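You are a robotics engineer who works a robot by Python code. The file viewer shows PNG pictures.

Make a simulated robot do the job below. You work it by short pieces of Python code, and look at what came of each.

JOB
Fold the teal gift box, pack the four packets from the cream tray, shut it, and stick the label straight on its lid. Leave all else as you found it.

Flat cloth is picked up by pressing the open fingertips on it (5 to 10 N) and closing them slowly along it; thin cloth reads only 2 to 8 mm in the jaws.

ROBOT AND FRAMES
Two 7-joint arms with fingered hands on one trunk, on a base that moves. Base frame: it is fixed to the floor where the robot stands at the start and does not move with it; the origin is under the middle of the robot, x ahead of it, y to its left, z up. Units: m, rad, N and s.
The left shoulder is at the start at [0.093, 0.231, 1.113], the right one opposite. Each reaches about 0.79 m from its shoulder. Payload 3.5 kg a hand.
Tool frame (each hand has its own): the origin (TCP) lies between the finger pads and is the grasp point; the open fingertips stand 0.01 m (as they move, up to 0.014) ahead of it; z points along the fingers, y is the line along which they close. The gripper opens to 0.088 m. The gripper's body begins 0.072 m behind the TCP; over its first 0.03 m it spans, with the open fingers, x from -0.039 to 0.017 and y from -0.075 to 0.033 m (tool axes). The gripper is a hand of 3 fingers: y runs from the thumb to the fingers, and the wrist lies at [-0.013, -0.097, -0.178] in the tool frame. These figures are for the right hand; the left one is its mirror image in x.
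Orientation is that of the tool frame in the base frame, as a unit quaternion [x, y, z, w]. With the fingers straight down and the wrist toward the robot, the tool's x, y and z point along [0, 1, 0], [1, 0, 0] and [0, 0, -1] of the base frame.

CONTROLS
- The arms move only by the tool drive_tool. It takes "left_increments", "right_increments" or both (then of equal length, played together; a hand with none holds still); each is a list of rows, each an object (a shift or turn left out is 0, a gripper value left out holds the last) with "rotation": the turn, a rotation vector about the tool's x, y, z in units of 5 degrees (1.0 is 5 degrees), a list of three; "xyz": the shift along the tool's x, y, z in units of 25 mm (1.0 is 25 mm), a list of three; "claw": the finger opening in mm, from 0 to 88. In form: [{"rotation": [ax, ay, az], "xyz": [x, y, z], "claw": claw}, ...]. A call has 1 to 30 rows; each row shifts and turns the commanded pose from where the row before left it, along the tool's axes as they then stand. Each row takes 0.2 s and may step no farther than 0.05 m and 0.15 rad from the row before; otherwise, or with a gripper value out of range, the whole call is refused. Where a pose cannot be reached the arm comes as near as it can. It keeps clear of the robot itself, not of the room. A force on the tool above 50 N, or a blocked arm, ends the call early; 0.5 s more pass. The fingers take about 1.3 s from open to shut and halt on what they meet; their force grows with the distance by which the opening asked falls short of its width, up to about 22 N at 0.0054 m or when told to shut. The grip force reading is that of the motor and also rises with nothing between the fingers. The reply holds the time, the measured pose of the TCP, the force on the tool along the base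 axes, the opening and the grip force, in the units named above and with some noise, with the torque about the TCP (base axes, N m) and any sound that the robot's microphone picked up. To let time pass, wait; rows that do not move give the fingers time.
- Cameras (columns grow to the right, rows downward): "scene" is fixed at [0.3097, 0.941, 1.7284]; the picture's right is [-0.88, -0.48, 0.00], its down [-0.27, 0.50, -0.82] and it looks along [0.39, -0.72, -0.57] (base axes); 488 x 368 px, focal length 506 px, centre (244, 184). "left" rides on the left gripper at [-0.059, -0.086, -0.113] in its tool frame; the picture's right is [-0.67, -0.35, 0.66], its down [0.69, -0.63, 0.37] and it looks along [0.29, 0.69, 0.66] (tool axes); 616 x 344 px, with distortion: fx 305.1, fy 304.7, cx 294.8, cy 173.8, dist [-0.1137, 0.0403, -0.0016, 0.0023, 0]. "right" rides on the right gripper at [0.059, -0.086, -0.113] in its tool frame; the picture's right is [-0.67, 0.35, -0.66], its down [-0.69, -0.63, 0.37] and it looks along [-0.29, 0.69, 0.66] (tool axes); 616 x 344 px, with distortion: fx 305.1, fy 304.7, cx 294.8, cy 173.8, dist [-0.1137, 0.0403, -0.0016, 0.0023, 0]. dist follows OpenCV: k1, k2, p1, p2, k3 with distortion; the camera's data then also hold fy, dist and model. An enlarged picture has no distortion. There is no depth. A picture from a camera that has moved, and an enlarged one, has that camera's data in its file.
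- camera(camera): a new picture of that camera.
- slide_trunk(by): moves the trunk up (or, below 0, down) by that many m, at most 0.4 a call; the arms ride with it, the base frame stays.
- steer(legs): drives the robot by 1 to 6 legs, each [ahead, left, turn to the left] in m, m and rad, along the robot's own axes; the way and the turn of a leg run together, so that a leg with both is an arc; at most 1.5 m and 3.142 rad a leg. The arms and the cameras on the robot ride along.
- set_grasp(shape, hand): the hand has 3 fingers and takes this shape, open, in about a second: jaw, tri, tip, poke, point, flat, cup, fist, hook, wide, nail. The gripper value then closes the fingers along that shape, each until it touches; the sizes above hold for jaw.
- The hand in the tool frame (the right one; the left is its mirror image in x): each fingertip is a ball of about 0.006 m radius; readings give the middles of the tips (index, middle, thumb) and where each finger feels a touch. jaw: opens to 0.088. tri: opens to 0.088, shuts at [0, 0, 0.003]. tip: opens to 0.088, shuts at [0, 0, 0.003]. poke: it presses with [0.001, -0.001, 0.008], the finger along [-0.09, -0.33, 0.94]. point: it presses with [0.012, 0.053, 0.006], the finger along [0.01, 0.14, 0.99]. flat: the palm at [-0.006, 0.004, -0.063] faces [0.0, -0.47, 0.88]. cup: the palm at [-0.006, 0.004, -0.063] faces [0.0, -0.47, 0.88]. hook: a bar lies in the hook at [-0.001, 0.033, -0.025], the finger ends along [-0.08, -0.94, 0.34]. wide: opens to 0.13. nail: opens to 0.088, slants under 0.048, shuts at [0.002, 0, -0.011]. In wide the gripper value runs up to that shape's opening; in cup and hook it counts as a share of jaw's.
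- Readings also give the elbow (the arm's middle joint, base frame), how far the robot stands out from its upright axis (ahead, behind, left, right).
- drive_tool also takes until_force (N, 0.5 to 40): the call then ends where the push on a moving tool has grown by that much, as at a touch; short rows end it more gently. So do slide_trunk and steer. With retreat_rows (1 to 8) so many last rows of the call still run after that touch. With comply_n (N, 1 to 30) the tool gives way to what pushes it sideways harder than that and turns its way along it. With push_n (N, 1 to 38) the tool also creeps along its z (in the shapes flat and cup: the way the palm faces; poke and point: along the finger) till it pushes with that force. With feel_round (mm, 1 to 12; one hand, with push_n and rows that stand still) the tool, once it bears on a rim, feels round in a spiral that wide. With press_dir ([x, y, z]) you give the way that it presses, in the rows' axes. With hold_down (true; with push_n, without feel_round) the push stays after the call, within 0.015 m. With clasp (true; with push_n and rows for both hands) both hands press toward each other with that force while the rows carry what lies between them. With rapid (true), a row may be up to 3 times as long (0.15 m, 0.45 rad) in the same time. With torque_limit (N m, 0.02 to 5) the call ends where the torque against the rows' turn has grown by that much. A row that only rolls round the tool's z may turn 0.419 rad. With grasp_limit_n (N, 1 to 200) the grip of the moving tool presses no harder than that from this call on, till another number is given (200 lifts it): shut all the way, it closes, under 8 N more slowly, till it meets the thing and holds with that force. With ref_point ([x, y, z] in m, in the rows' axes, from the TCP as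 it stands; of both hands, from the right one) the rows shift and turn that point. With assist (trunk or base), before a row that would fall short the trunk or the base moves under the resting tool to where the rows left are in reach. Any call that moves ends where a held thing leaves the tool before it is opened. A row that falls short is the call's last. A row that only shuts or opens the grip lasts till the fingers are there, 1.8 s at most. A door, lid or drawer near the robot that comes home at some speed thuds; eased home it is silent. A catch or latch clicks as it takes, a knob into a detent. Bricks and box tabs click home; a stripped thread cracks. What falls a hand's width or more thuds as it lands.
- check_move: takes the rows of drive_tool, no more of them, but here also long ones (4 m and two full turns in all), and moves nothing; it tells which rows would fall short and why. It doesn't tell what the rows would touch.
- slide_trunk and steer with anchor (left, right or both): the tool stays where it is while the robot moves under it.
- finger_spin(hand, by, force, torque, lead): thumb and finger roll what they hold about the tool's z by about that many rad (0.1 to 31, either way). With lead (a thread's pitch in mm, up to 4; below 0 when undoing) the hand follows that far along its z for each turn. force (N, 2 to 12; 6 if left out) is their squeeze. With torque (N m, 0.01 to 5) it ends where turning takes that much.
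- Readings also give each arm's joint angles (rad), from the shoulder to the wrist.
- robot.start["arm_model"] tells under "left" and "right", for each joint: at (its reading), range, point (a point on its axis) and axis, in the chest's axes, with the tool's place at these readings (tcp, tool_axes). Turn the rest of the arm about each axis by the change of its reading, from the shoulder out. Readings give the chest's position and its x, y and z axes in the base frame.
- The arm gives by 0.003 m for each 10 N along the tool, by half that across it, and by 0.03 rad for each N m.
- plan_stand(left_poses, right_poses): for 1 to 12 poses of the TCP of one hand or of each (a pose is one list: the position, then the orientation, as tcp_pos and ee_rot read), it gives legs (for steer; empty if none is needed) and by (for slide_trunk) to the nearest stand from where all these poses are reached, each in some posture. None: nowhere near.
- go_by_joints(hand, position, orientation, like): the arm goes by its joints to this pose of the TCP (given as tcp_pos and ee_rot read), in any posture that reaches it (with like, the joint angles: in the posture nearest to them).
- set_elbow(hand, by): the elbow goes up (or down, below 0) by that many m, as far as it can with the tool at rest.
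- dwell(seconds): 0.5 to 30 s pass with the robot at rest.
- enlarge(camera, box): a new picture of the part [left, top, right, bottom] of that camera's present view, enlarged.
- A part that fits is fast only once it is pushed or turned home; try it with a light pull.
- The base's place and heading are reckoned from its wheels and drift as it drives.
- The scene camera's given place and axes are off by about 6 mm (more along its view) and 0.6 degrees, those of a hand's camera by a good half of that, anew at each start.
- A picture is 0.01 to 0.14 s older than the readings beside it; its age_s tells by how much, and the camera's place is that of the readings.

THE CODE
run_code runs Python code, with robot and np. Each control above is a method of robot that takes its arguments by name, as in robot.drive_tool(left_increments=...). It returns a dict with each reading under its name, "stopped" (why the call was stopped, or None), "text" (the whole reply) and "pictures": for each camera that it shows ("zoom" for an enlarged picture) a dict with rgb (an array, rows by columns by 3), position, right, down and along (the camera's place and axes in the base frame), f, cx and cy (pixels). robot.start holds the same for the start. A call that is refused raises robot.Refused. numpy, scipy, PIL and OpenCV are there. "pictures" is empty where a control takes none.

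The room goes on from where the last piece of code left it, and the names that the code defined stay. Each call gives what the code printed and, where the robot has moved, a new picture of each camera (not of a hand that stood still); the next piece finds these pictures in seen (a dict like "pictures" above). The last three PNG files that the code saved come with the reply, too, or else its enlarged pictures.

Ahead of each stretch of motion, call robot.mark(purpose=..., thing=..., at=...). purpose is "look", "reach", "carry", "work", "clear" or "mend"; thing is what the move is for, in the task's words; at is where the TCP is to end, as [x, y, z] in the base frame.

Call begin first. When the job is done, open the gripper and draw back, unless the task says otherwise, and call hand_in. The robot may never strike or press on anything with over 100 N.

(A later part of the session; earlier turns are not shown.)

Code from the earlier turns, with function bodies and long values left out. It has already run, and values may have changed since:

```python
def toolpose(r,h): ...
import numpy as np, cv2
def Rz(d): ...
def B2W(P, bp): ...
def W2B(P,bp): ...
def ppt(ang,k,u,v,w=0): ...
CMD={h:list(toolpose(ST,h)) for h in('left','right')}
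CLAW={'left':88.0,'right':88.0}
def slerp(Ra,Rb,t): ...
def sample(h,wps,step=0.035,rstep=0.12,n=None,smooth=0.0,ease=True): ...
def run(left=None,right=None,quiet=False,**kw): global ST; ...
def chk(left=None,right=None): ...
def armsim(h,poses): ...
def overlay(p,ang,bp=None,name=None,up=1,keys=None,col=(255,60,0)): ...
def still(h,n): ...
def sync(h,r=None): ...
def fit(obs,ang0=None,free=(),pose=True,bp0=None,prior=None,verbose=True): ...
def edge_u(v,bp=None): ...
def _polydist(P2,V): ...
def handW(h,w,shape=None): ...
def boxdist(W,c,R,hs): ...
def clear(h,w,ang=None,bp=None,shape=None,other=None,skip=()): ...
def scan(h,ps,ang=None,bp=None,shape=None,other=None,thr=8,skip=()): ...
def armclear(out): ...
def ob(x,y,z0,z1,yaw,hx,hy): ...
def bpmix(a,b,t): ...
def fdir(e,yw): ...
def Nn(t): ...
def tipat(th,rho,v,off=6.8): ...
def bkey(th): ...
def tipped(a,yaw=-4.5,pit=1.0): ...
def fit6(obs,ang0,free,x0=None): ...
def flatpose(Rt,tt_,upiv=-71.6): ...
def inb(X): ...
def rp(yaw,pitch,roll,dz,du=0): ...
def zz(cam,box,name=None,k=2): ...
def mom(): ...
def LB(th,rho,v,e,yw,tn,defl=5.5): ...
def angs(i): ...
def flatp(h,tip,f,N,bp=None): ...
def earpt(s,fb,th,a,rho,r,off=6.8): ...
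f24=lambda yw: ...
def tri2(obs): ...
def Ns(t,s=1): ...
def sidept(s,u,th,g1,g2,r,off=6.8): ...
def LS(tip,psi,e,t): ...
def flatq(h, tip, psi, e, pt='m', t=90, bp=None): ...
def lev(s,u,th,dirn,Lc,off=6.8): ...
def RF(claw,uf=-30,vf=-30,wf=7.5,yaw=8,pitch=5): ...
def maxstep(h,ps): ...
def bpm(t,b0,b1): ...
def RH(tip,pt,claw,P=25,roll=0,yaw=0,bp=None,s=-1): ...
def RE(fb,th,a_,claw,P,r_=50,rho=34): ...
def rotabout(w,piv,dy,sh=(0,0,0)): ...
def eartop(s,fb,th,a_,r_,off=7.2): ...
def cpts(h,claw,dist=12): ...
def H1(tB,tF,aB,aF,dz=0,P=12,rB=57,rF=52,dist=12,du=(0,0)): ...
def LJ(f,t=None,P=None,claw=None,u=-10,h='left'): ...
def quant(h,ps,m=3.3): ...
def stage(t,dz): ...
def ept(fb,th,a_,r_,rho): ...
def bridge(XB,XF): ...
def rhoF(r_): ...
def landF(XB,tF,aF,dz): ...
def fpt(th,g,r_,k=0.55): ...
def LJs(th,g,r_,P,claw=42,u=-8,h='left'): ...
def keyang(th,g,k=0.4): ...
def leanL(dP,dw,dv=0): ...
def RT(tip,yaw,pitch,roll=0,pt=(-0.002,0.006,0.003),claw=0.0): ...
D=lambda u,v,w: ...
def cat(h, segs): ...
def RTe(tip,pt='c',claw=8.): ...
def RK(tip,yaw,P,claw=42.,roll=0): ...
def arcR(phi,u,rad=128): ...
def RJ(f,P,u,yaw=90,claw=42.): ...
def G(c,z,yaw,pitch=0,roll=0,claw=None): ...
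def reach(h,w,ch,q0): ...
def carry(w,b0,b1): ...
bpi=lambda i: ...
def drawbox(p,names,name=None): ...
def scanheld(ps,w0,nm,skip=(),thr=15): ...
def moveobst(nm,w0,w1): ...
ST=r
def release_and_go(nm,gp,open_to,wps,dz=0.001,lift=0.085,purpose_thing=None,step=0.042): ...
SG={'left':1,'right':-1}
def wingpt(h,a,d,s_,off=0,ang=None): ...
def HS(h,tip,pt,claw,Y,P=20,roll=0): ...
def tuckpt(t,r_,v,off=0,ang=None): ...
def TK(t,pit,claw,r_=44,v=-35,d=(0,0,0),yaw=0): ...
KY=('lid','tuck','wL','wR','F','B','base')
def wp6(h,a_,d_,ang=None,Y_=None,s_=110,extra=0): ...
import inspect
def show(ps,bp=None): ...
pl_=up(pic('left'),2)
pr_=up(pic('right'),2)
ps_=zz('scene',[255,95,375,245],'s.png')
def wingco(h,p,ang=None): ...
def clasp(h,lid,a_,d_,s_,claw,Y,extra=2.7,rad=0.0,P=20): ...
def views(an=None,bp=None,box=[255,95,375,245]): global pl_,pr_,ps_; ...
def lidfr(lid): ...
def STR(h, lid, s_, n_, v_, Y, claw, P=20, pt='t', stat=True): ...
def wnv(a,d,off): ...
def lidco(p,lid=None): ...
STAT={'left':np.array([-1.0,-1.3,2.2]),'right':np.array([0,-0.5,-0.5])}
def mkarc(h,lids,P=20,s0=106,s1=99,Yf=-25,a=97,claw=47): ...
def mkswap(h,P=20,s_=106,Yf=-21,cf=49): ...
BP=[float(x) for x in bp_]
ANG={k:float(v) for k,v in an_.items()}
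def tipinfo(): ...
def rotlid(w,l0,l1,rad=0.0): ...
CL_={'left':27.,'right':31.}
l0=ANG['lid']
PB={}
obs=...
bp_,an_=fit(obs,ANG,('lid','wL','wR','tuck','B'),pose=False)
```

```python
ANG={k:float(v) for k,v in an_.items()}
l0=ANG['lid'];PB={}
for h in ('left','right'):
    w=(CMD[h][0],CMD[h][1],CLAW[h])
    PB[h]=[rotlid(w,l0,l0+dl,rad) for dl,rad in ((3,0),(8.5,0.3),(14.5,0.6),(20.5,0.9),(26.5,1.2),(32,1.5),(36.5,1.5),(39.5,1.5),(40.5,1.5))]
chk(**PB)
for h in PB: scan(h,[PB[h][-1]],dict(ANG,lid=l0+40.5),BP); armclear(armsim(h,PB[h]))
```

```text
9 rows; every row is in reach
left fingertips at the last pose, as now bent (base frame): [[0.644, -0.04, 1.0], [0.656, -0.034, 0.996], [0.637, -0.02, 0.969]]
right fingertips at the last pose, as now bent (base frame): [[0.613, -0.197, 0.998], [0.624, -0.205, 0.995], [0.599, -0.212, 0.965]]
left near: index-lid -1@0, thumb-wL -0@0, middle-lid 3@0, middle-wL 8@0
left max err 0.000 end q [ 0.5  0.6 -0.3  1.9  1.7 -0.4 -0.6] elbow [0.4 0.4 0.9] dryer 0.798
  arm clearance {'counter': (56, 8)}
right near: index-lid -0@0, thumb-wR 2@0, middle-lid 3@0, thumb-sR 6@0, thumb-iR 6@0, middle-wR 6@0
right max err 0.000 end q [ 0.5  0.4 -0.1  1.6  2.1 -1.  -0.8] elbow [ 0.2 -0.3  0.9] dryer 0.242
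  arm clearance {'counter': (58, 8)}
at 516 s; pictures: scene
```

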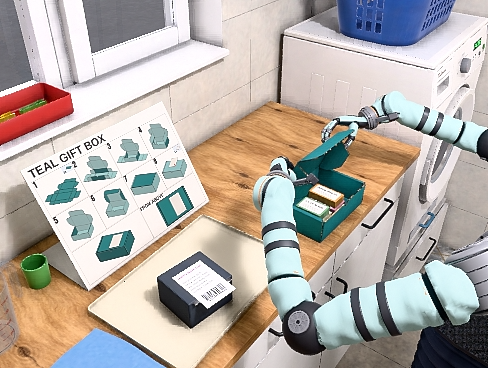

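```python
for h in ('left','right'):
    w=(CMD[h][0],CMD[h][1],CLAW[h])
    PB[h]=[rotlid(w,l0,l0+dl,rad) for dl,rad in ((3,0),(8.5,0.3),(14.5,0.6),(20.5,0.9),(26.5,1.2),(32,1.5),(35.7,1.5),(37,1.5))]
robot.mark(purpose='work',thing='lid of the teal gift box',at=[float(x) for x in PB['right'][-1][0]])
run(**PB)
ANG['lid']=l0+37
views()
```

```text
> left_touch: [[-0.0068, 0.0139, 0.005], -, [-0.0025, -0.0182, 0.0068]]
  > right_touch: [[0.0061, 0.0167, 0.0056], -, [0.0026, -0.0201, 0.0077]]
  > left joints allow a turn about the tool's z of: [0.0, 0.0]
  > right joints allow a turn about the tool's z of: [0.349, -3.665]
L t517.9 tcp [-15.9  92.3 110.8] dcmd [-2.4  1.   3.3] drot [-0.1 -0.  -0.4] F [-0.9  1.2  0.1] w 0.0257 g 0.4 elb [0.4 0.4 0.9] q [ 0.5  0.6 -0.4  1.9  1.6 -0.4 -0.4]
   tips [[-10.3, 79.0, 125.4], [0.8, 87.8, 122.2], [-23.7, 97.8, 94.6]]
R t517.9 tcp [-17.7 -93.  108.1] dcmd [-1.2  0.7  1. ] drot [-0.1 -0.2  0.4] F [-0.1 -2.5  2.2] w 0.0288 g 0.7 elb [ 0.2 -0.4  0.9] q [ 0.6  0.5 -0.2  1.6  2.2 -0.9 -0.7]
   tips [[-11.3, -79.7, 123.7], [-0.5, -87.9, 120.6], [-26.2, -100.0, 90.5]]
at 518 s; pictures: scene, right, left, l.png, r.png, s.png
```

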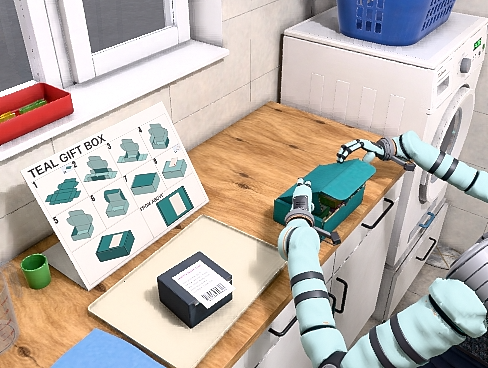

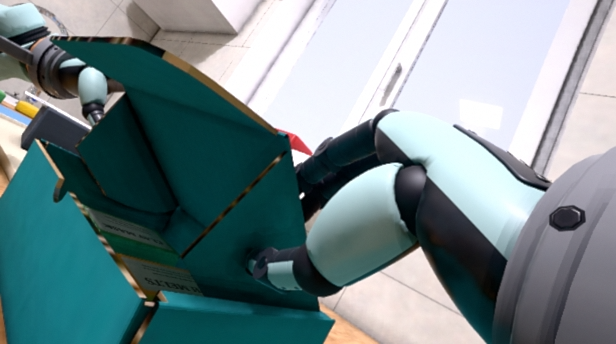

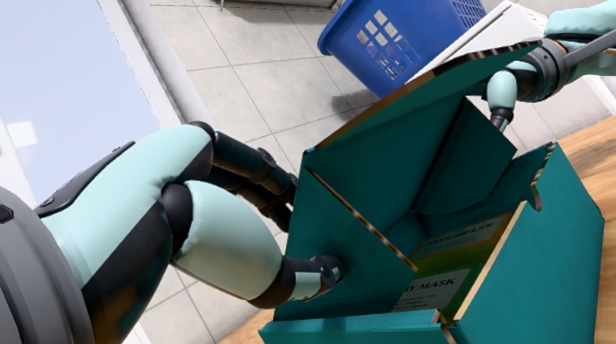

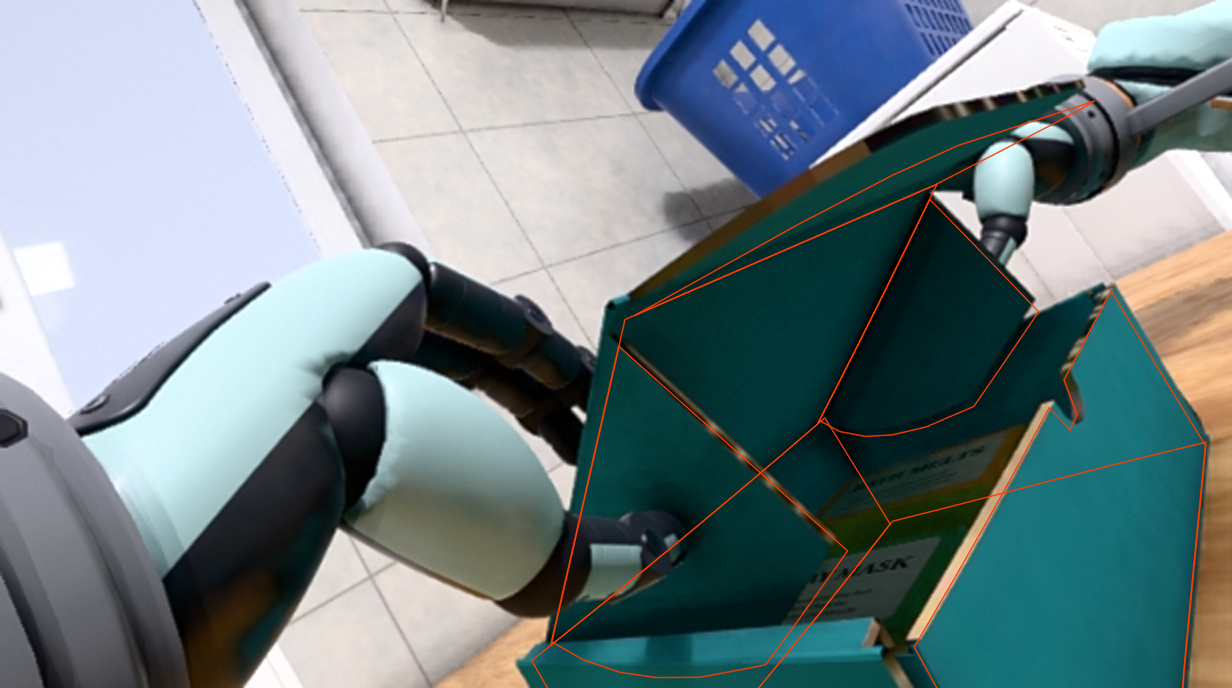

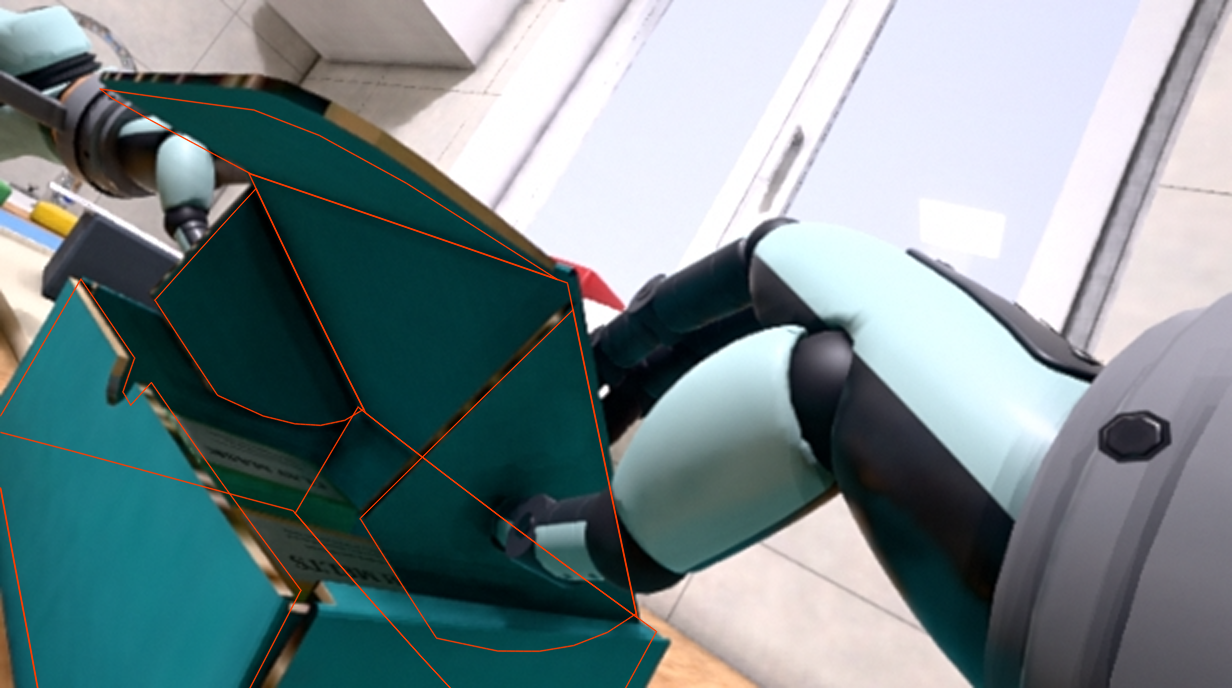

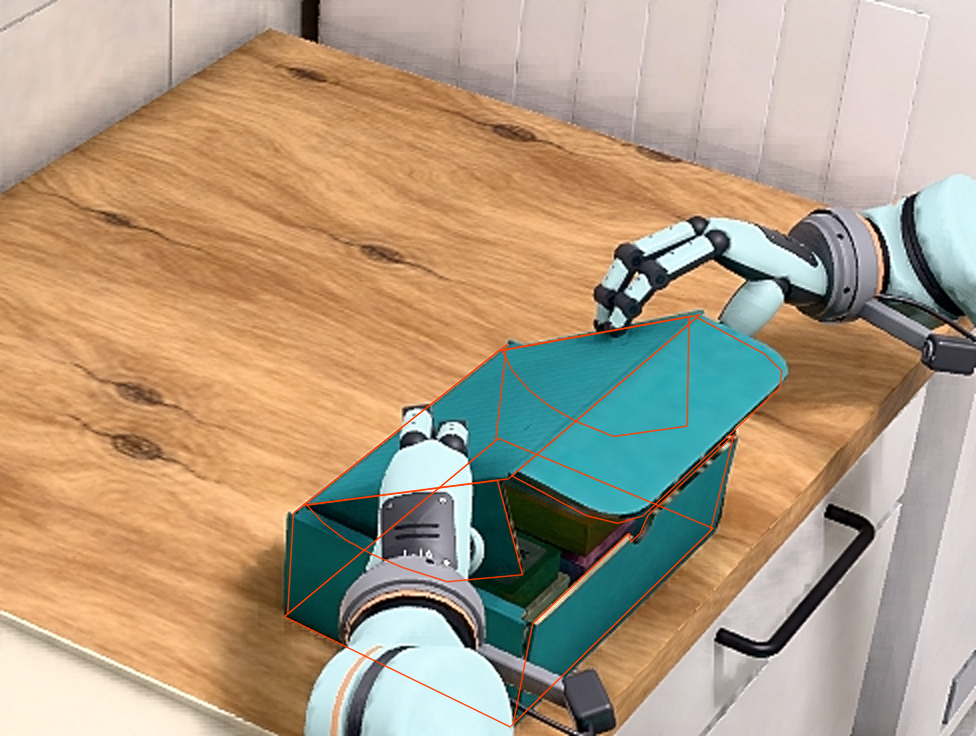

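```python
obs=[(ps_,'base',(-71.6,109,0),513,727),(ps_,'base',(71.6,109,0),287,616),(ps_,'F',(-140,106,0),527,622),(ps_,'F',(-140,-106,0),734,437),
(ps_,'lid',(280,97.2,0),508,476),(ps_,'lid',(280,-97.2,0),699,314),(ps_,'lid',(140.2,-97.2,0),510,345),
(pl_,'lid',(280,97.2,0),619,305),(pl_,'wR',(253,-157,0),1035,305),(pl_,'F',(-140,-106,0),1109,290),
(pr_,'lid',(280,-97.2,0),566,272),(pr_,'wR',(253,-157,0),358,510),(pr_,'wL',(253,157,0),153,294),(pr_,'F',(-140,106,0),78,280),
(pr_,'tuck',(342,-72,0),262,80),(pl_,'tuck',(342,72,0),945,108)]
bp_,an_=fit(obs,ANG,('lid','wL','wR','tuck','B'),pose=False)
ANG={k:float(v) for k,v in an_.items()}
print('eps',180-ANG['B']-ANG['lid']); tipinfo()
print(ST['left_joint angles'],ST['right_joint angles'])
print([ (j['range']) for j in robot.start['arm_model']['left']['joints']] if 'joints' in robot.start['arm_model']['left'] else robot.start['arm_model']['left'])
```

```text
pose [  0.6  -0.1 -10.6   0.9] d  ang {'F': 86.4, 'B': 92.4, 'eBL': 90.0, 'eFL': 90.0, 'oL': 90.0, 'sL': 72.0, 'iL': 108.0, 'lid': 55.8, 'eBR': 90.0, 'eFR': 90.0, 'oR': 90.0, 'sR': 76.0, 'iR': 104.0, 'tuck': 36.4, 'wL': 103.3, 'wR': 100.2} res [-1.7 -0.3 -1.6  0.1  2.6  0.7 -0.4 -1.4  1.  -0.1  1.3 -1.1 -5.   4.   0.6  0.8  1.7 -0.1  0.5  0.1  0.7  0.1 -0.4 -1.   0.1 -0.4  0.9 -0.5  0.5 -0.3  0.1  0.6]
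eps 31.771388475388875
left lid s,n,v: [[97.1, 6.8, 79.0], [86.0, 9.8, 87.8], [92.3, -26.5, 97.8]] thumb on wing [92.3 25.6  6.7]
   raw [[-5.3, 19.5, 3.9], [9.1, 18.4, 2.9], [-0.3, -18.6, 2.1]] touch [[-0.0068, 0.0139, 0.005], None, [-0.0025, -0.0182, 0.0068]]
right lid s,n,v: [[97.0, 4.7, -79.7], [86.2, 7.8, -87.9], [92.2, -31.3, -100.0]] thumb on wing [92.2 30.3  8.3]
   raw [[5.1, 20.5, 4.1], [-8.8, 19.8, 3.3], [-0.4, -20.7, 1.1]] touch [[0.0061, 0.0167, 0.0056], None, [0.0026, -0.0201, 0.0077]]
[0.478, 0.649, -0.354, 1.885, 1.6, -0.429, -0.361] [0.559, 0.525, -0.176, 1.604, 2.155, -0.908, -0.696]
{'at': [2.15409, 0.96639, -1.26309, 2.01655, 2.09544, -1.93836, 2.16368], 'range': [[-1.15192, 2.96706], [-0.40143, 2.56563], [-2.56563, 2.56563], [0.03491, 2.51327], [-2.86234, 2.86234], [-2.86234, 2.86234], [-3.00197, 3.00197]], 'point': [[0.0366, 0.1741, 0.0005], [0.0531, 0.2324, 0.03], [0.1123, 0.2743, 0.084], [0.2595, 0.3463, 0.2196], [0.2815, 0.2559, 0.2432], [0.2835, 0.0617, 0.2513], [0.325, 0.0617, 0.2153]], 'axis': [[0.0007, -0.9556, -0.2946], [-0.5533, -0.2457, 0.796], [-0.6544, -0.4631, -0.5978], [0.6834, -0.0237, -0.7297], [-0.01, 0.9991, -0.0418], [-0.8485, 0.4831, -0.2159], [-0.7558, 0.0005, 0.6548]], 'slides': [False, False, False, False, False, False, False], 'tcp': [0.4155, 0.0489, 0.0977], 'tool_axes': [[-0.0005, 1.0, -0.0014], [0.9778, 0.0008, 0.2096], [0.2096, -0.0012, -0.9778]]}
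at 518 s; pictures: none, as the robot has not moved
```

```python
def FS(eps,t,B=None,r_=45,sf=93,v=45,oi=9.0,ot=9.0,yaw=0,lift=0,claw=None):
    B=ANG['B'] if B is None else B
    an=dict(ANG,B=B,lid=180-B-eps,tuck=t)
    T=ppt(an,'tuck',280+r_,v,-ot);I=ppt(an,'lid',140.2+sf,v,-oi)
    d=I-T;L=np.linalg.norm(d);y=d/L;x=np.array([0,1.,0]);z=np.cross(x,y)
    R=Rz(BP[2]+yaw)@np.stack([x,y,z],1);c=L-11.5 if claw is None else claw
    return (B2W(T+[0,0,lift],BP)-R@np.array([0,-0.0065-c/2000,0.002]),R,float(c))
EP=180-ANG['B']-ANG['lid']
for t in (36,50,65,80,95,104,110):
    w=FS(EP,t);print(t,W2B(w[0],BP),np.degrees(np.arcsin(w[1][2,1])).round(1),round(w[2],1))
# right transition
p,R=CMD['right']
w1=(p+D(0,-8,14),R,44.)
wE=FS(EP,35,oi=11,ot=11)
wM=(B2W([-45,-45,185],BP),slerp(R,wE[1],0.5),66.)
wN=(wE[0]+D(0,-14,26),slerp(R,wE[1],0.93),wE[2])
PR=sample('right',[w1,wM,wN,wE],n=15,smooth=1.0)
PR=quant('right',PR)
show(PR);print(maxstep('right',PR))
an=dict(ANG,wL=100,wR=87)
Lh=handW('left',(CMD['left'][0],CMD['left'][1],CLAW['left'])) if False else None
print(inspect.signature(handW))
```

```text
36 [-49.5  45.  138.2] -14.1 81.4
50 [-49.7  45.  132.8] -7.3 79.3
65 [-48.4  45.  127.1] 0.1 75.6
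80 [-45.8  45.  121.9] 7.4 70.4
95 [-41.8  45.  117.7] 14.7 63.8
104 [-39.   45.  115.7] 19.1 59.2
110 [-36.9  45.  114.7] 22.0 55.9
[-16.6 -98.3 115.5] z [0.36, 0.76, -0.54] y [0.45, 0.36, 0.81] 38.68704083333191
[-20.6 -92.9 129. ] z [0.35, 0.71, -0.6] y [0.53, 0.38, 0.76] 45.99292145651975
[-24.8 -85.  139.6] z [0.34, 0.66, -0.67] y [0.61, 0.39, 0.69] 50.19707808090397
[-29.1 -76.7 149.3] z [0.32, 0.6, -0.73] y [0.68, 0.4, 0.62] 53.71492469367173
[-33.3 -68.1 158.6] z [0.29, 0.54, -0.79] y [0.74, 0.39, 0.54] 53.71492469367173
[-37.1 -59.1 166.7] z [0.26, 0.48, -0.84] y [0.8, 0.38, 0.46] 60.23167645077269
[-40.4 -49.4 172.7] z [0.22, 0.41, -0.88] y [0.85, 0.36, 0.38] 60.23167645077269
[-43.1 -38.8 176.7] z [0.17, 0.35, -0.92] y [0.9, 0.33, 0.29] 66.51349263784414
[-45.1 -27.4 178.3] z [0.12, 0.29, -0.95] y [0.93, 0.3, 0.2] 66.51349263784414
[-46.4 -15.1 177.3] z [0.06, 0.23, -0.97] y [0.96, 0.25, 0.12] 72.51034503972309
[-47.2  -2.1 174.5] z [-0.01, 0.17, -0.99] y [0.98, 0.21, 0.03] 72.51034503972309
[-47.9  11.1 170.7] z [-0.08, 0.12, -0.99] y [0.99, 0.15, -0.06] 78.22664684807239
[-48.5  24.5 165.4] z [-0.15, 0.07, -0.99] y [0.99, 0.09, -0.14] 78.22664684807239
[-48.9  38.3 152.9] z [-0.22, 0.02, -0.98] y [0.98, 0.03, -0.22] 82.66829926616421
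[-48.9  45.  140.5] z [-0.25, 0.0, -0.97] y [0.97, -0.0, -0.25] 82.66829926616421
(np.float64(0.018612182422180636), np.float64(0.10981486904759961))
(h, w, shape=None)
at 518 s; pictures: none, as the robot has not moved
```

```python
w1=(p+D(-2,-14,16),slerp(R,wE[1],0.08),38.)
w2=(B2W([-32,-112,165],BP),slerp(R,wE[1],0.35),50.)
wM=(B2W([-45,-55,185],BP),slerp(R,wE[1],0.65),66.)
wN=(wE[0]+D(0,-20,28),slerp(R,wE[1],0.95),wE[2])
PR=quant('right',sample('right',[w1,w2,wM,wN,wE],n=15,smooth=0.6))
show(PR);print(maxstep('right',PR))
an=dict(ANG,wL=100,wR=87)
Lh=handW('left',(CMD['left'][0],CMD['left'][1],CLAW['left']))
for i in range(len(PR)):
    print(i,end=' ');scan('right',[PR[i]],an,BP,other=Lh,thr=14)
# left backstop
def BS(v_=90,w_=56,u_=84,Y=-25,P=40,claw=70.):
    w=HS('left',np.array([u_,v_,w_])-STAT['left'],'i',claw,Y,P);return w
wB=BS()
for q in ([-0.005,0.04,0.002],[0.009,0.041,0.003],[0,-0.0415,0.002]): print(W2B(wB[0]+wB[1]@np.array(q),BP)+STAT['left'])
scan('left',[wB],dict(an,B=85.5,lid=94.5-EP),BP,thr=14)
for t in (36,65,104): scan('right',[FS(EP,t)],dict(an,tuck=t),BP,other=handW('left',wB),thr=30)
```

```text
[ -17.6 -101.4  115.8] z [0.36, 0.73, -0.58] y [0.5, 0.37, 0.78] 34.80682499371714
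[ -20.5 -107.3  128.4] z [0.35, 0.68, -0.64] y [0.57, 0.39, 0.72] 39.32339969892919
[ -23.9 -109.4  139.9] z [0.33, 0.63, -0.71] y [0.65, 0.4, 0.65] 42.80883873679574
[ -27.5 -110.   150.9] z [0.31, 0.57, -0.76] y [0.71, 0.39, 0.58] 42.80883873679574
[ -31.  -106.6  160.2] z [0.28, 0.51, -0.82] y [0.77, 0.39, 0.5] 49.49093285720045
[-34.4 -99.  167.7] z [0.24, 0.45, -0.86] y [0.83, 0.37, 0.42] 53.09032475195737
[-37.6 -87.5 173.5] z [0.2, 0.39, -0.9] y [0.87, 0.35, 0.34] 56.861509682295974
[-40.6 -73.6 178. ] z [0.15, 0.33, -0.93] y [0.91, 0.32, 0.25] 60.7311377612753
[-43.2 -58.3 180.5] z [0.09, 0.27, -0.96] y [0.95, 0.28, 0.17] 64.64236407154065
[-45.2 -41.6 180.7] z [0.03, 0.21, -0.98] y [0.97, 0.24, 0.08] 68.59444715782313
[-46.5 -23.3 178.3] z [-0.03, 0.15, -0.99] y [0.98, 0.19, -0.0] 72.59346999366547
[-47.5  -4.  174.3] z [-0.1, 0.1, -0.99] y [0.99, 0.13, -0.08] 76.59754300853434
[-48.4  15.9 168.1] z [-0.17, 0.05, -0.98] y [0.98, 0.07, -0.16] 82.66829926616421
[-48.9  36.9 151.9] z [-0.23, 0.01, -0.97] y [0.97, 0.02, -0.23] 82.66829926616421
[-48.9  45.  140.5] z [-0.25, 0.0, -0.97] y [0.97, -0.0, -0.25] 82.66829926616421
(np.float64(0.026458359530864273), np.float64(0.10681891186297053))
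0 right near: thumb-wR 3@0, index-lid 8@0, index-wR 10@0, middle-lid 11@0, middle-wR 11@0
1 right near: thumb-wR 11@0
2 right near: none
3 right near: none
4 right near: none
5 right near: thumb-lid 13@0, thumb-tuck 13@0
6 right near: thumb-tuck 13@0
7 right near: none
8 right near: none
9 right near: none
10 right near: none
11 right near: none
12 right near: none
13 right near: none
14 right near: middle-lid 4@0, index-lid 4@0, thumb-tuck 5@0
[84. 90. 56.]
[88.4 97.  44.6]
[ 11.5 127.4  52.2]
left near: index-B 3@0, middle-B 8@0, index-lid 9@0, middle-eBL 9@0, index-eBL 11@0, index-wL 12@0, thumb-oL 13@0, middle-oL 13@0
right near: middle-lid 2@0, index-lid 2@0, thumb-tuck 2@0
right near: middle-lid 2@0, thumb-tuck 2@0, index-lid 2@0
right near: thumb-tuck 2@0, middle-lid 2@0, index-lid 3@0, thumb-lid 24@0, thenar-tuck 25@0, thenar-lid 25@0, thumb-F 27@0
at 518 s; pictures: none, as the robot has not moved
```

```python
wB=BS(v_=83,claw=80.)
pl0,Rl0=CMD['left']
def byidx(h,tip,R,claw): return (B2W(np.array(tip,float)-STAT[h],BP)-R@np.array([-0.005*SG[h],0.005+claw/2000,0.002]),R,float(claw))
l1=(pl0+D(4,18,8),slerp(Rl0,wB[1],0.1),36.)
l2=byidx('left',[52,96,112],slerp(Rl0,wB[1],0.6),62.)
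l3=byidx('left',[90,88,82],slerp(Rl0,wB[1],0.92),78.)
PL=quant('left',sample('left',[l1,l2,l3,wB],n=10,smooth=0.6))
print(maxstep('left',PL))
an2=dict(an,wL=87)
for i in range(len(PL)):
    print(i,W2B(PL[i][0],BP),round(PL[i][2]),end=' ');scan('left',[PL[i]],an2,BP,other=handW('right',wE),thr=14)
PC={'left':still('left',13)+PL,'right':PR+[PR[-1]]*8}
chk(**PC)
for h in PC: armclear(armsim(h,PC[h]))
```

```text
(np.float64(0.014615228224374164), np.float64(0.11416898406535902))
0 [-10.8 102.7 112.3] 33 left near: thumb-wL 5@0, index-lid 7@0, index-wL 9@0, middle-lid 10@0, middle-wL 10@0
1 [ -3.8 109.3 111.4] 40 left near: thumb-wL 13@0, index-lid 13@0, index-wL 14@0
2 [  3.8 112.  107.5] 46 left near: none
3 [ 11.7 113.6 103. ] 51 left near: none
4 [ 19.8 114.8  98. ] 57 left near: none
5 [ 28.3 115.3  92.5] 63 left near: none
6 [ 37.2 114.7  86.2] 68 left near: middle-iL 13@0, middle-sL 13@0
7 [ 46.2 113.2  78.6] 74 left near: middle-oL 13@0, middle-sL 13@0, middle-iL 13@0, middle-B 14@0, middle-lid 14@0
8 [ 50.5 110.4  65. ] 80 left near: thumb-oL 13@0
9 [ 46.2 107.6  51.3] 80 left near: index-B 10@0, thumb-oL 10@0, middle-B 13@0, thumb-eBL 13@0
23 rows; every row is in reach
left fingertips at the last pose, as now bent (base frame): [[0.718, -0.039, 0.935], [0.723, -0.03, 0.925], [0.69, -0.013, 0.933]]
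right fingertips at the last pose, as now bent (base frame): [[0.621, -0.064, 1.011], [0.618, -0.078, 1.011], [0.581, -0.062, 1.024]]
left max err 0.000 end q [ 0.9  0.7 -0.6  1.3  2.  -1.   0.5] elbow [0.5 0.3 1. ] dryer 0.799
  arm clearance {'disp': (50, 22), 'label': (52, 22)}
right max err 0.000 end q [ 1.7  0.5 -1.2  1.5  1.8 -1.8  1.8] elbow [ 0.4 -0.3  1.2] dryer 0.259
  arm clearance {}
at 518 s; pictures: scene
```

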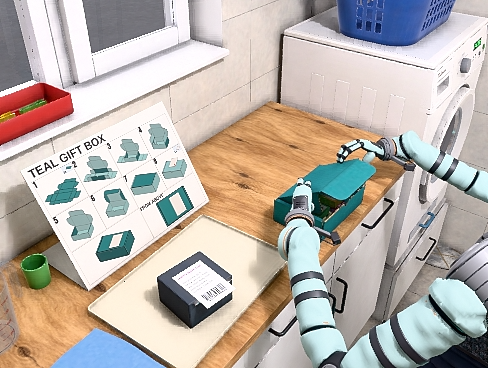

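```python
from scipy.spatial.transform import Rotation as Rot
o_,es_,en_=lidfr(ANG['lid']);axw=Rz(BP[2])@es_
qi=np.array([-0.005,0.005+CLAW['left']/2000,0.002]);qt=np.array([0,-0.0065-CLAW['left']/2000,0.002])
piv=pl0+Rl0@qi
def rotabout(deg):
    Q=Rot.from_rotvec(axw*np.radians(deg)).as_matrix();return (piv+Q@(pl0-piv),Q@Rl0,CLAW['left'])
for dg in (-14,14):
    w=rotabout(dg);print(dg,W2B(w[0]+w[1]@qt,BP))
sg=1 if W2B(rotabout(14)[0]+rotabout(14)[1]@qt,BP)[1]>W2B(pl0+Rl0@qt,BP)[1] else -1
PL0=[rotabout(sg*d) for d in (5,11,15)]
sv=list(CMD['left']);CMD['left']=[PL0[-1][0],PL0[-1][1]]
l1=(PL0[-1][0]+D(4,12,8),slerp(PL0[-1][1],wB[1],0.1),36.)
l2=byidx('left',[52,96,112],slerp(PL0[-1][1],wB[1],0.6),62.)
l3=byidx('left',[90,88,82],slerp(PL0[-1][1],wB[1],0.92),78.)
PL=quant('left',sample('left',[l1,l2,l3,wB],n=10,smooth=0.6))
CMD['left']=sv
PC={'left':PL0+[PL0[-1]]*10+PL,'right':PR+[PR[-1]]*8}
for i in range(len(PL)):
    print(i,end=' ');scan('left',[PL[i]],an2,BP,other=handW('right',wE),thr=8)
scan('right',PR,an2,BP,other=handW('left',PL0[-1]),thr=20)
print(maxstep('left',PC['left']));chk(**PC)
```

```text
-14 [-19.  105.3  94.7]
14 [-23.5  88.8  87.5]
0 left near: index-lid 7@0
1 left near: none
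2 left near: none
3 left near: none
4 left near: none
5 left near: none
6 left near: none
7 left near: none
8 left near: none
9 left near: none
right near: thumb-wR 3@0, middle-lid 4@14, index-lid 4@14, thumb-tuck 5@14, index-wR 10@0, middle-wR 11@0, thumb-lid 13@5, index-other.index 18@14, thumb-sR 20@0, thumb-iR 20@0
(np.float64(0.01505798654902659), np.float64(0.1154657186222548))
23 rows; every row is in reach
left fingertips at the last pose, as now bent (base frame): [[0.718, -0.039, 0.935], [0.722, -0.031, 0.925], [0.69, -0.013, 0.933]]
right fingertips at the last pose, as now bent (base frame): [[0.621, -0.064, 1.011], [0.618, -0.078, 1.011], [0.581, -0.062, 1.024]]
at 518 s; pictures: scene
```

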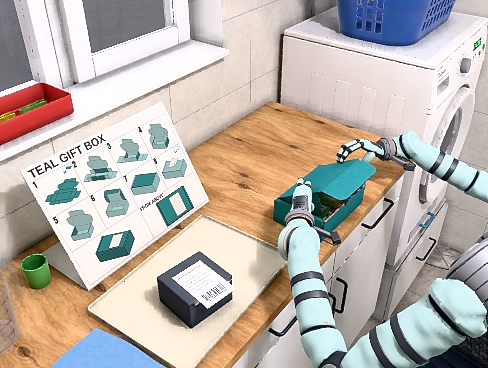

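```python
robot.mark(purpose='reach',thing='tuck flap of the teal gift box',at=[float(x) for x in wE[0]])
run(**PC)
ANG.update(wL=87.,wR=87.)
views()
```

```text
STOPPED: stopped in row 11 (left hand): the held thing left the tool; the commanded pose is now the measured one
  > left_touch: [[-0.007, 0.016, 0.0053], -, -]
  > left joints allow a turn about the tool's z of: [4.014, 0.0]
  > right joints allow a turn about the tool's z of: [1.92, -2.094]
  > stopped in row 11 (left hand): the held thing left the tool; the commanded pose is now the measured one
L t520.4 tcp [-13.   94.8 113.4] dcmd [-59.3 -12.8  62.1] drot [ -8.6 -57.5 -14.2] F [1.3 0.6 2.1] w 0.0283 g 0.0 elb [0.4 0.4 1. ] q [ 0.6  0.8 -0.4  1.8  1.7 -0.6 -0.3]
   tips [[-9.3, 77.9, 125.3], [2.5, 85.4, 124.2], [-21.1, 106.8, 97.7]]
R t520.4 tcp [-43.4 -52.5 180.7] dcmd [  5.5 -97.5  40.2] drot [ 11.8 -23.7  14.8] F [0.2 0.2 0.5] w 0.0732 g 0.2 elb [ 0.3 -0.4  1.1] q [ 1.3  0.9 -0.8  2.   1.5 -1.4  1.3]
   tips [[-4.3, -35.8, 184.1], [-0.5, -49.7, 181.1], [-84.1, -63.6, 172.0]]
at 520 s; pictures: scene, right, left, l.png, r.png, s.png
```

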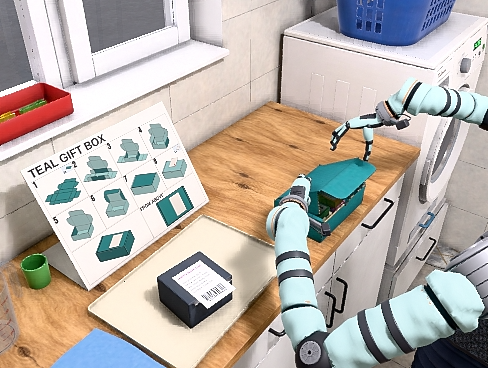

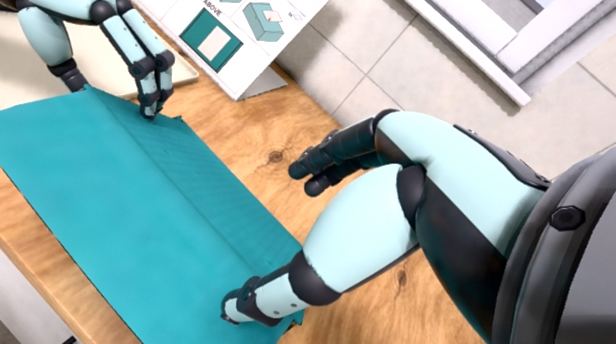

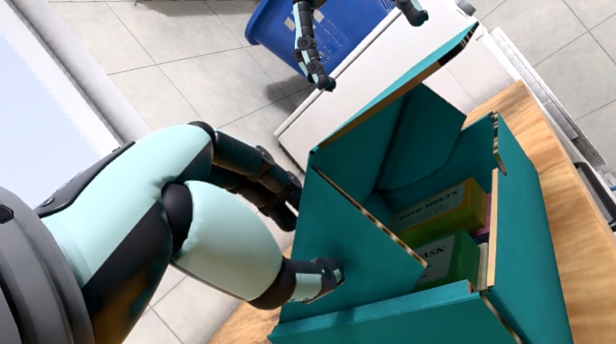

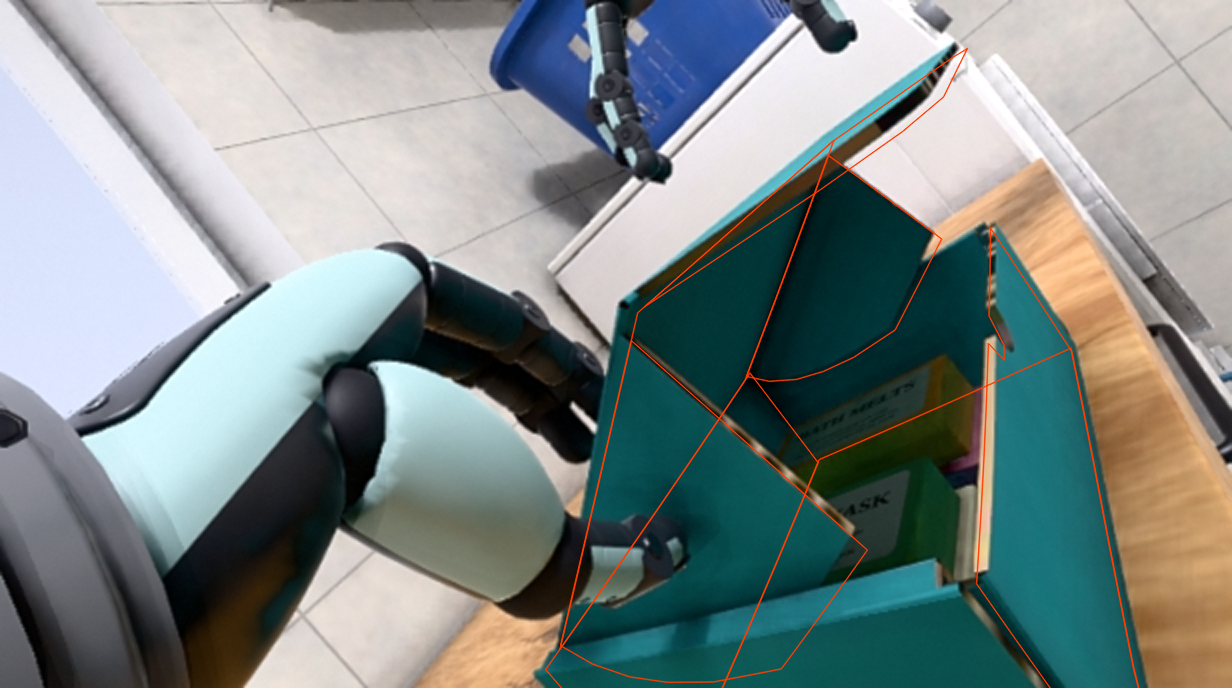

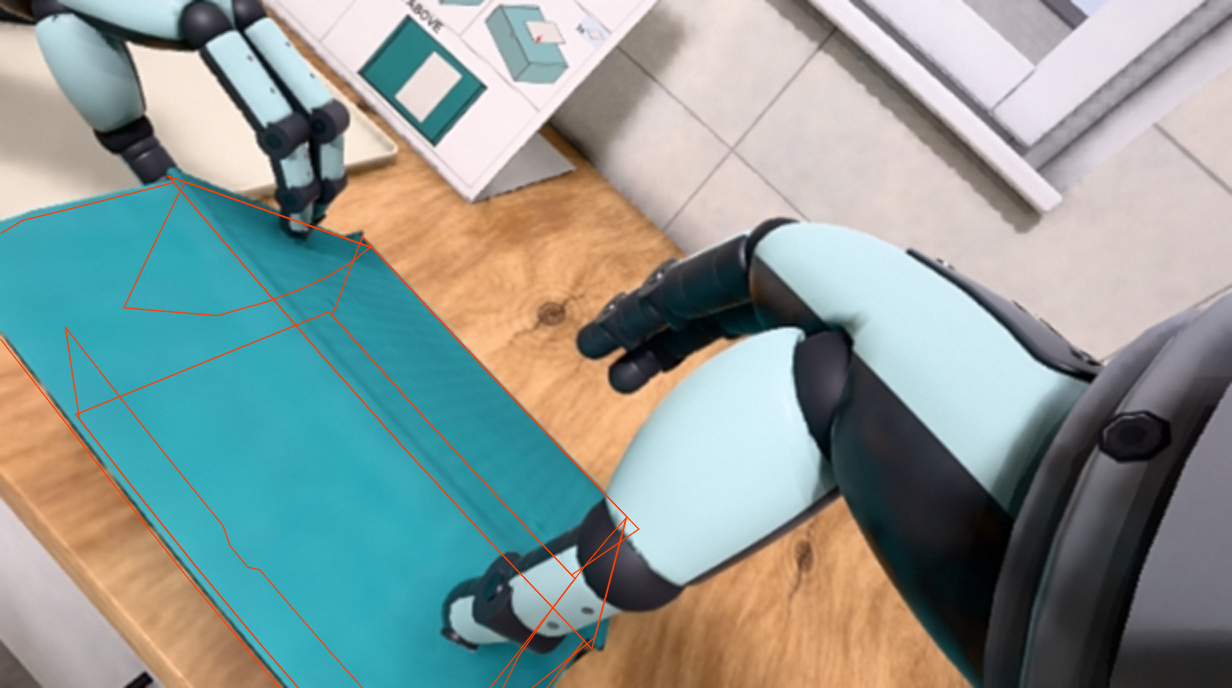

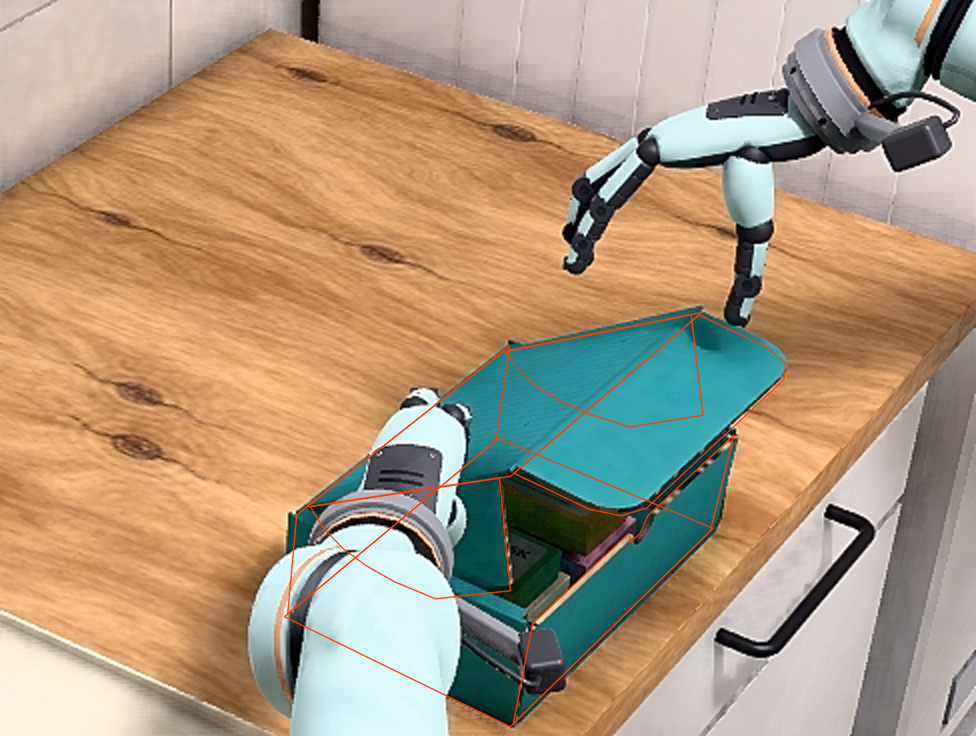

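```python
sync('left');sync('right');CLAW['left']=27.;CLAW['right']=73.
print(CLAW)
PR2=quant('right',sample('right',[(wN[0]+D(0,-6,2),wN[1],wE[2]),wE],n=6,smooth=0.4))
show(PR2)
PL2=quant('left',sample('left',[l1,l2,l3,wB],n=10,smooth=0.6))
PC={'left':still('left',4)+PL2,'right':PR2+[PR2[-1]]*8}
print(maxstep('left',PC['left']),maxstep('right',PC['right']))
scan('right',PR2,dict(ANG,lid=ANG['lid']-1.3),BP,thr=10)
run(**PC)
views()
```

```text
{'left': 27.0, 'right': 73.0}
[-44.2 -41.9 179.1] z [0.04, 0.22, -0.98] y [0.97, 0.24, 0.1] 73.0
[-45.6 -24.2 176.6] z [-0.03, 0.16, -0.99] y [0.98, 0.19, 0.01] 76.8237785454879
[-46.9  -6.4 173.9] z [-0.1, 0.1, -0.99] y [0.99, 0.13, -0.08] 76.8237785454879
[-48.2  12.6 168.7] z [-0.17, 0.05, -0.98] y [0.98, 0.07, -0.17] 82.66829926616421
[-48.9  35.3 151.7] z [-0.23, 0.01, -0.97] y [0.97, 0.02, -0.23] 82.66829926616421
[-48.9  45.  140.5] z [-0.25, 0.0, -0.97] y [0.97, -0.0, -0.25] 82.66829926616421
(np.float64(0.015061253461234854), np.float64(0.11553214490558569)) (np.float64(0.028378630643695328), np.float64(0.1128205780942796))
right near: middle-lid 1@5, thumb-tuck 2@5, index-lid 2@5
  > right_touch: [[0.0044, 0.0447, 0.0078], [-0.0086, 0.049, 0.0092], -]
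  > left joints allow a turn about the tool's z of: [1.047, -1.92]
  > right joints allow a turn about the tool's z of: [1.222, -2.094]
L t524.3 tcp [ 46.9 107.6  51.4] dcmd [ 0.7 -0.1  0.1] drot [-0.3  0.4 -0.2] F [ 0.8 -0.   0.8] w 0.0802 g 0.1 elb [0.5 0.3 1. ] q [ 1.   0.8 -0.7  1.3  2.  -1.   0.5]
   tips [[86.1, 83.3, 53.1], [89.6, 91.2, 42.0], [4.0, 125.7, 50.6]]
R t524.3 tcp [-48.5  46.1 139.7] dcmd [ 0.4  1.1 -0.8] drot [-0.   0.1  0.2] F [ 0.5 -0.   0.9] w 0.0802 g 0.1 elb [ 0.4 -0.3  1.2] q [ 1.7  0.5 -1.2  1.5  1.8 -1.9  1.8]
   tips [[-4.0, 51.3, 125.5], [-3.4, 37.4, 125.7], [-95.6, 46.9, 149.8]]
at 524 s; pictures: scene, right, left, l.png, r.png, s.png
```

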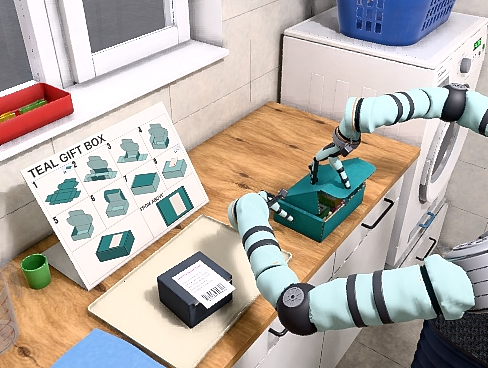

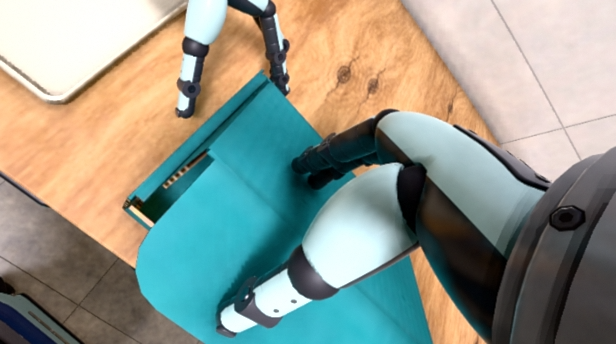

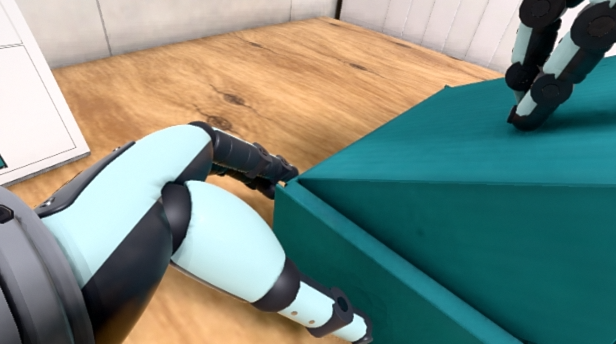

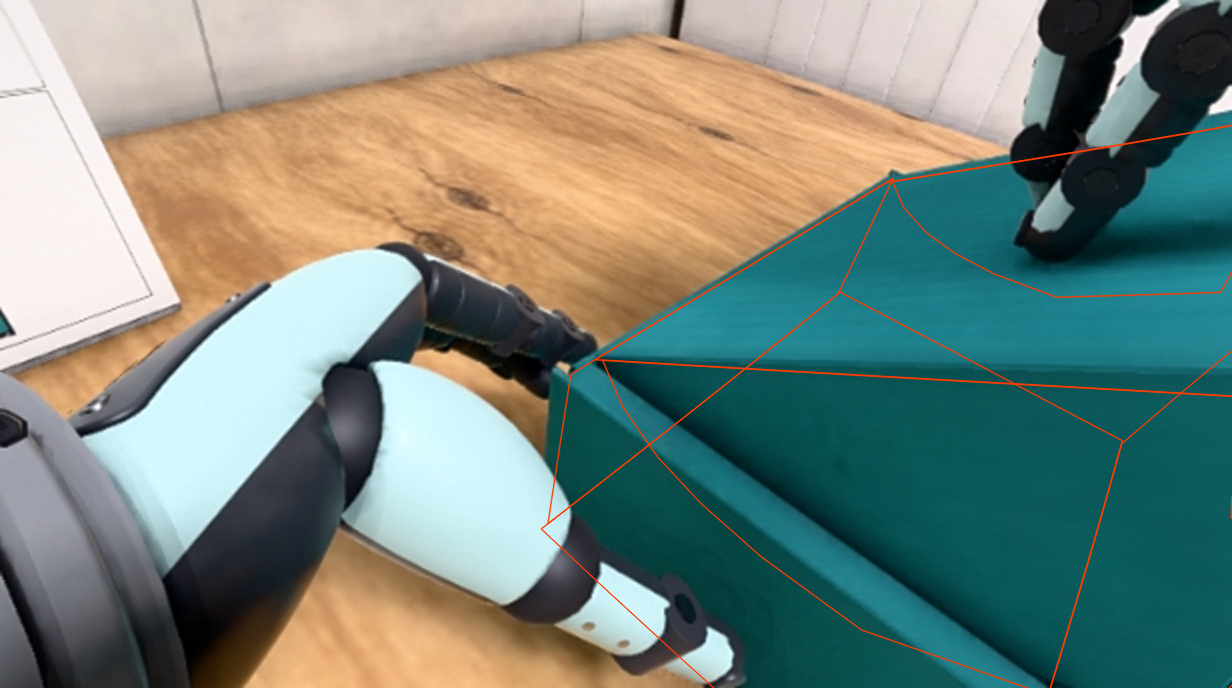

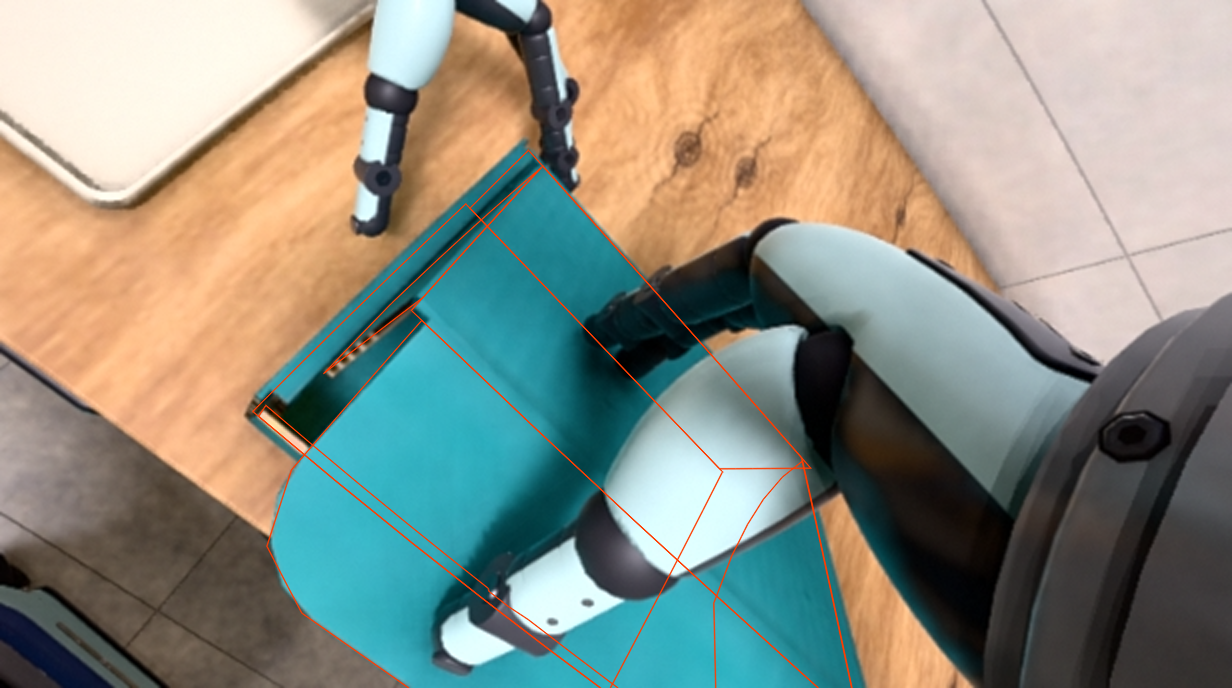

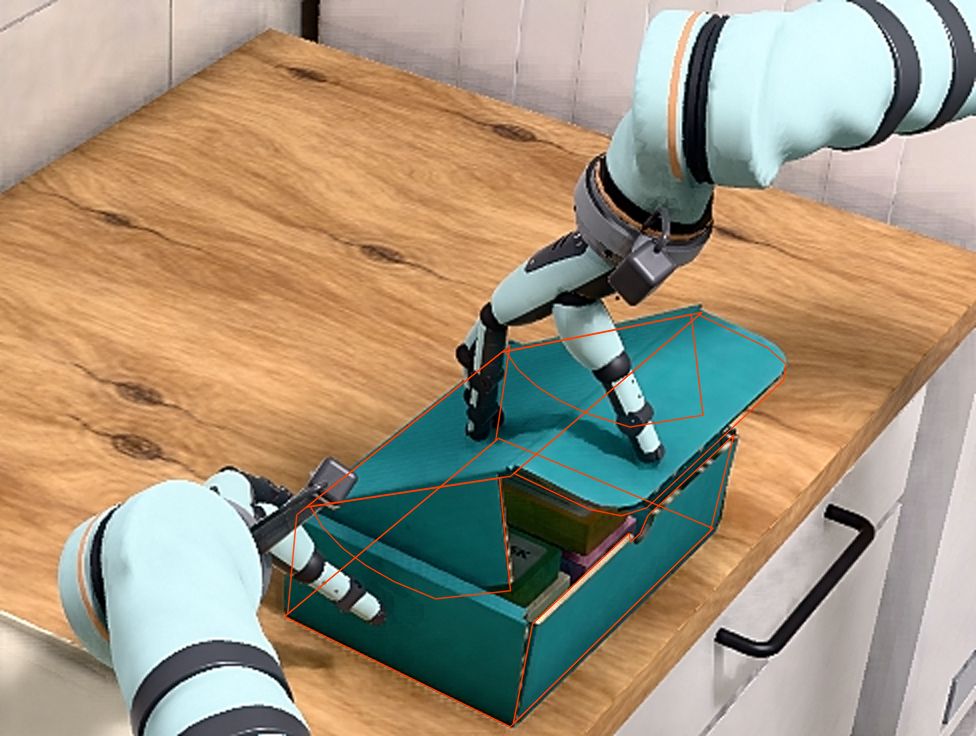

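```python
TT=[(50,92.4),(65,91),(75,89),(84,87),(92,85.5),(99,85),(105,84.5),(111,84.5)]
PT=[FS(EP,t,B=B,oi=11,ot=9.5) for t,B in TT]
print([round(w[2],1) for w in PT],maxstep('right',PT))
chk(right=PT)
robot.mark(purpose='work',thing='tuck flap of the teal gift box',at=[float(x) for x in PT[-1][0]])
run(right=PT+[PT[-1]]*2)
ANG.update(B=85.5,lid=94.5-EP-1,tuck=105.)
views()
```

```text
[80.4, 76.9, 73.8, 70.4, 67.0, 63.7, 60.6, 57.4] (np.float64(0.0065984213168587755), np.float64(0.14316540263099603))
8 rows; every row is in reach
right fingertips at the last pose, as now bent (base frame): [[0.668, -0.073, 1.01], [0.665, -0.087, 1.01], [0.58, -0.062, 0.973]]
  > left_mean force: [4.01, -0.55, 0.13]
  > left_touch: [[-0.006, 0.0432, 0.0046], -, -]
  > right_mean force: [-5.3, 0.2, 2.43]
  > right_touch: [-, -, [-0.0013, -0.0401, 0.0061]]
  > right joints allow a turn about the tool's z of: [0.698, -1.222]
R t526.7 tcp [-30.1  48.1 114.4] dcmd [-3.3  3.1 -0.8] drot [0.2 0.3 0.6] F [-5.   0.6  2.2] w 0.0767 g 5.2 elb [ 0.4 -0.3  1.1] q [ 1.5  0.5 -1.3  1.9  1.  -1.9  2.2]
   tips [[9.3, 54.2, 125.7], [10.4, 39.5, 126.8], [-68.8, 47.2, 95.3]]
at 528 s; pictures: scene, right, l.png, r.png, s.png
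```

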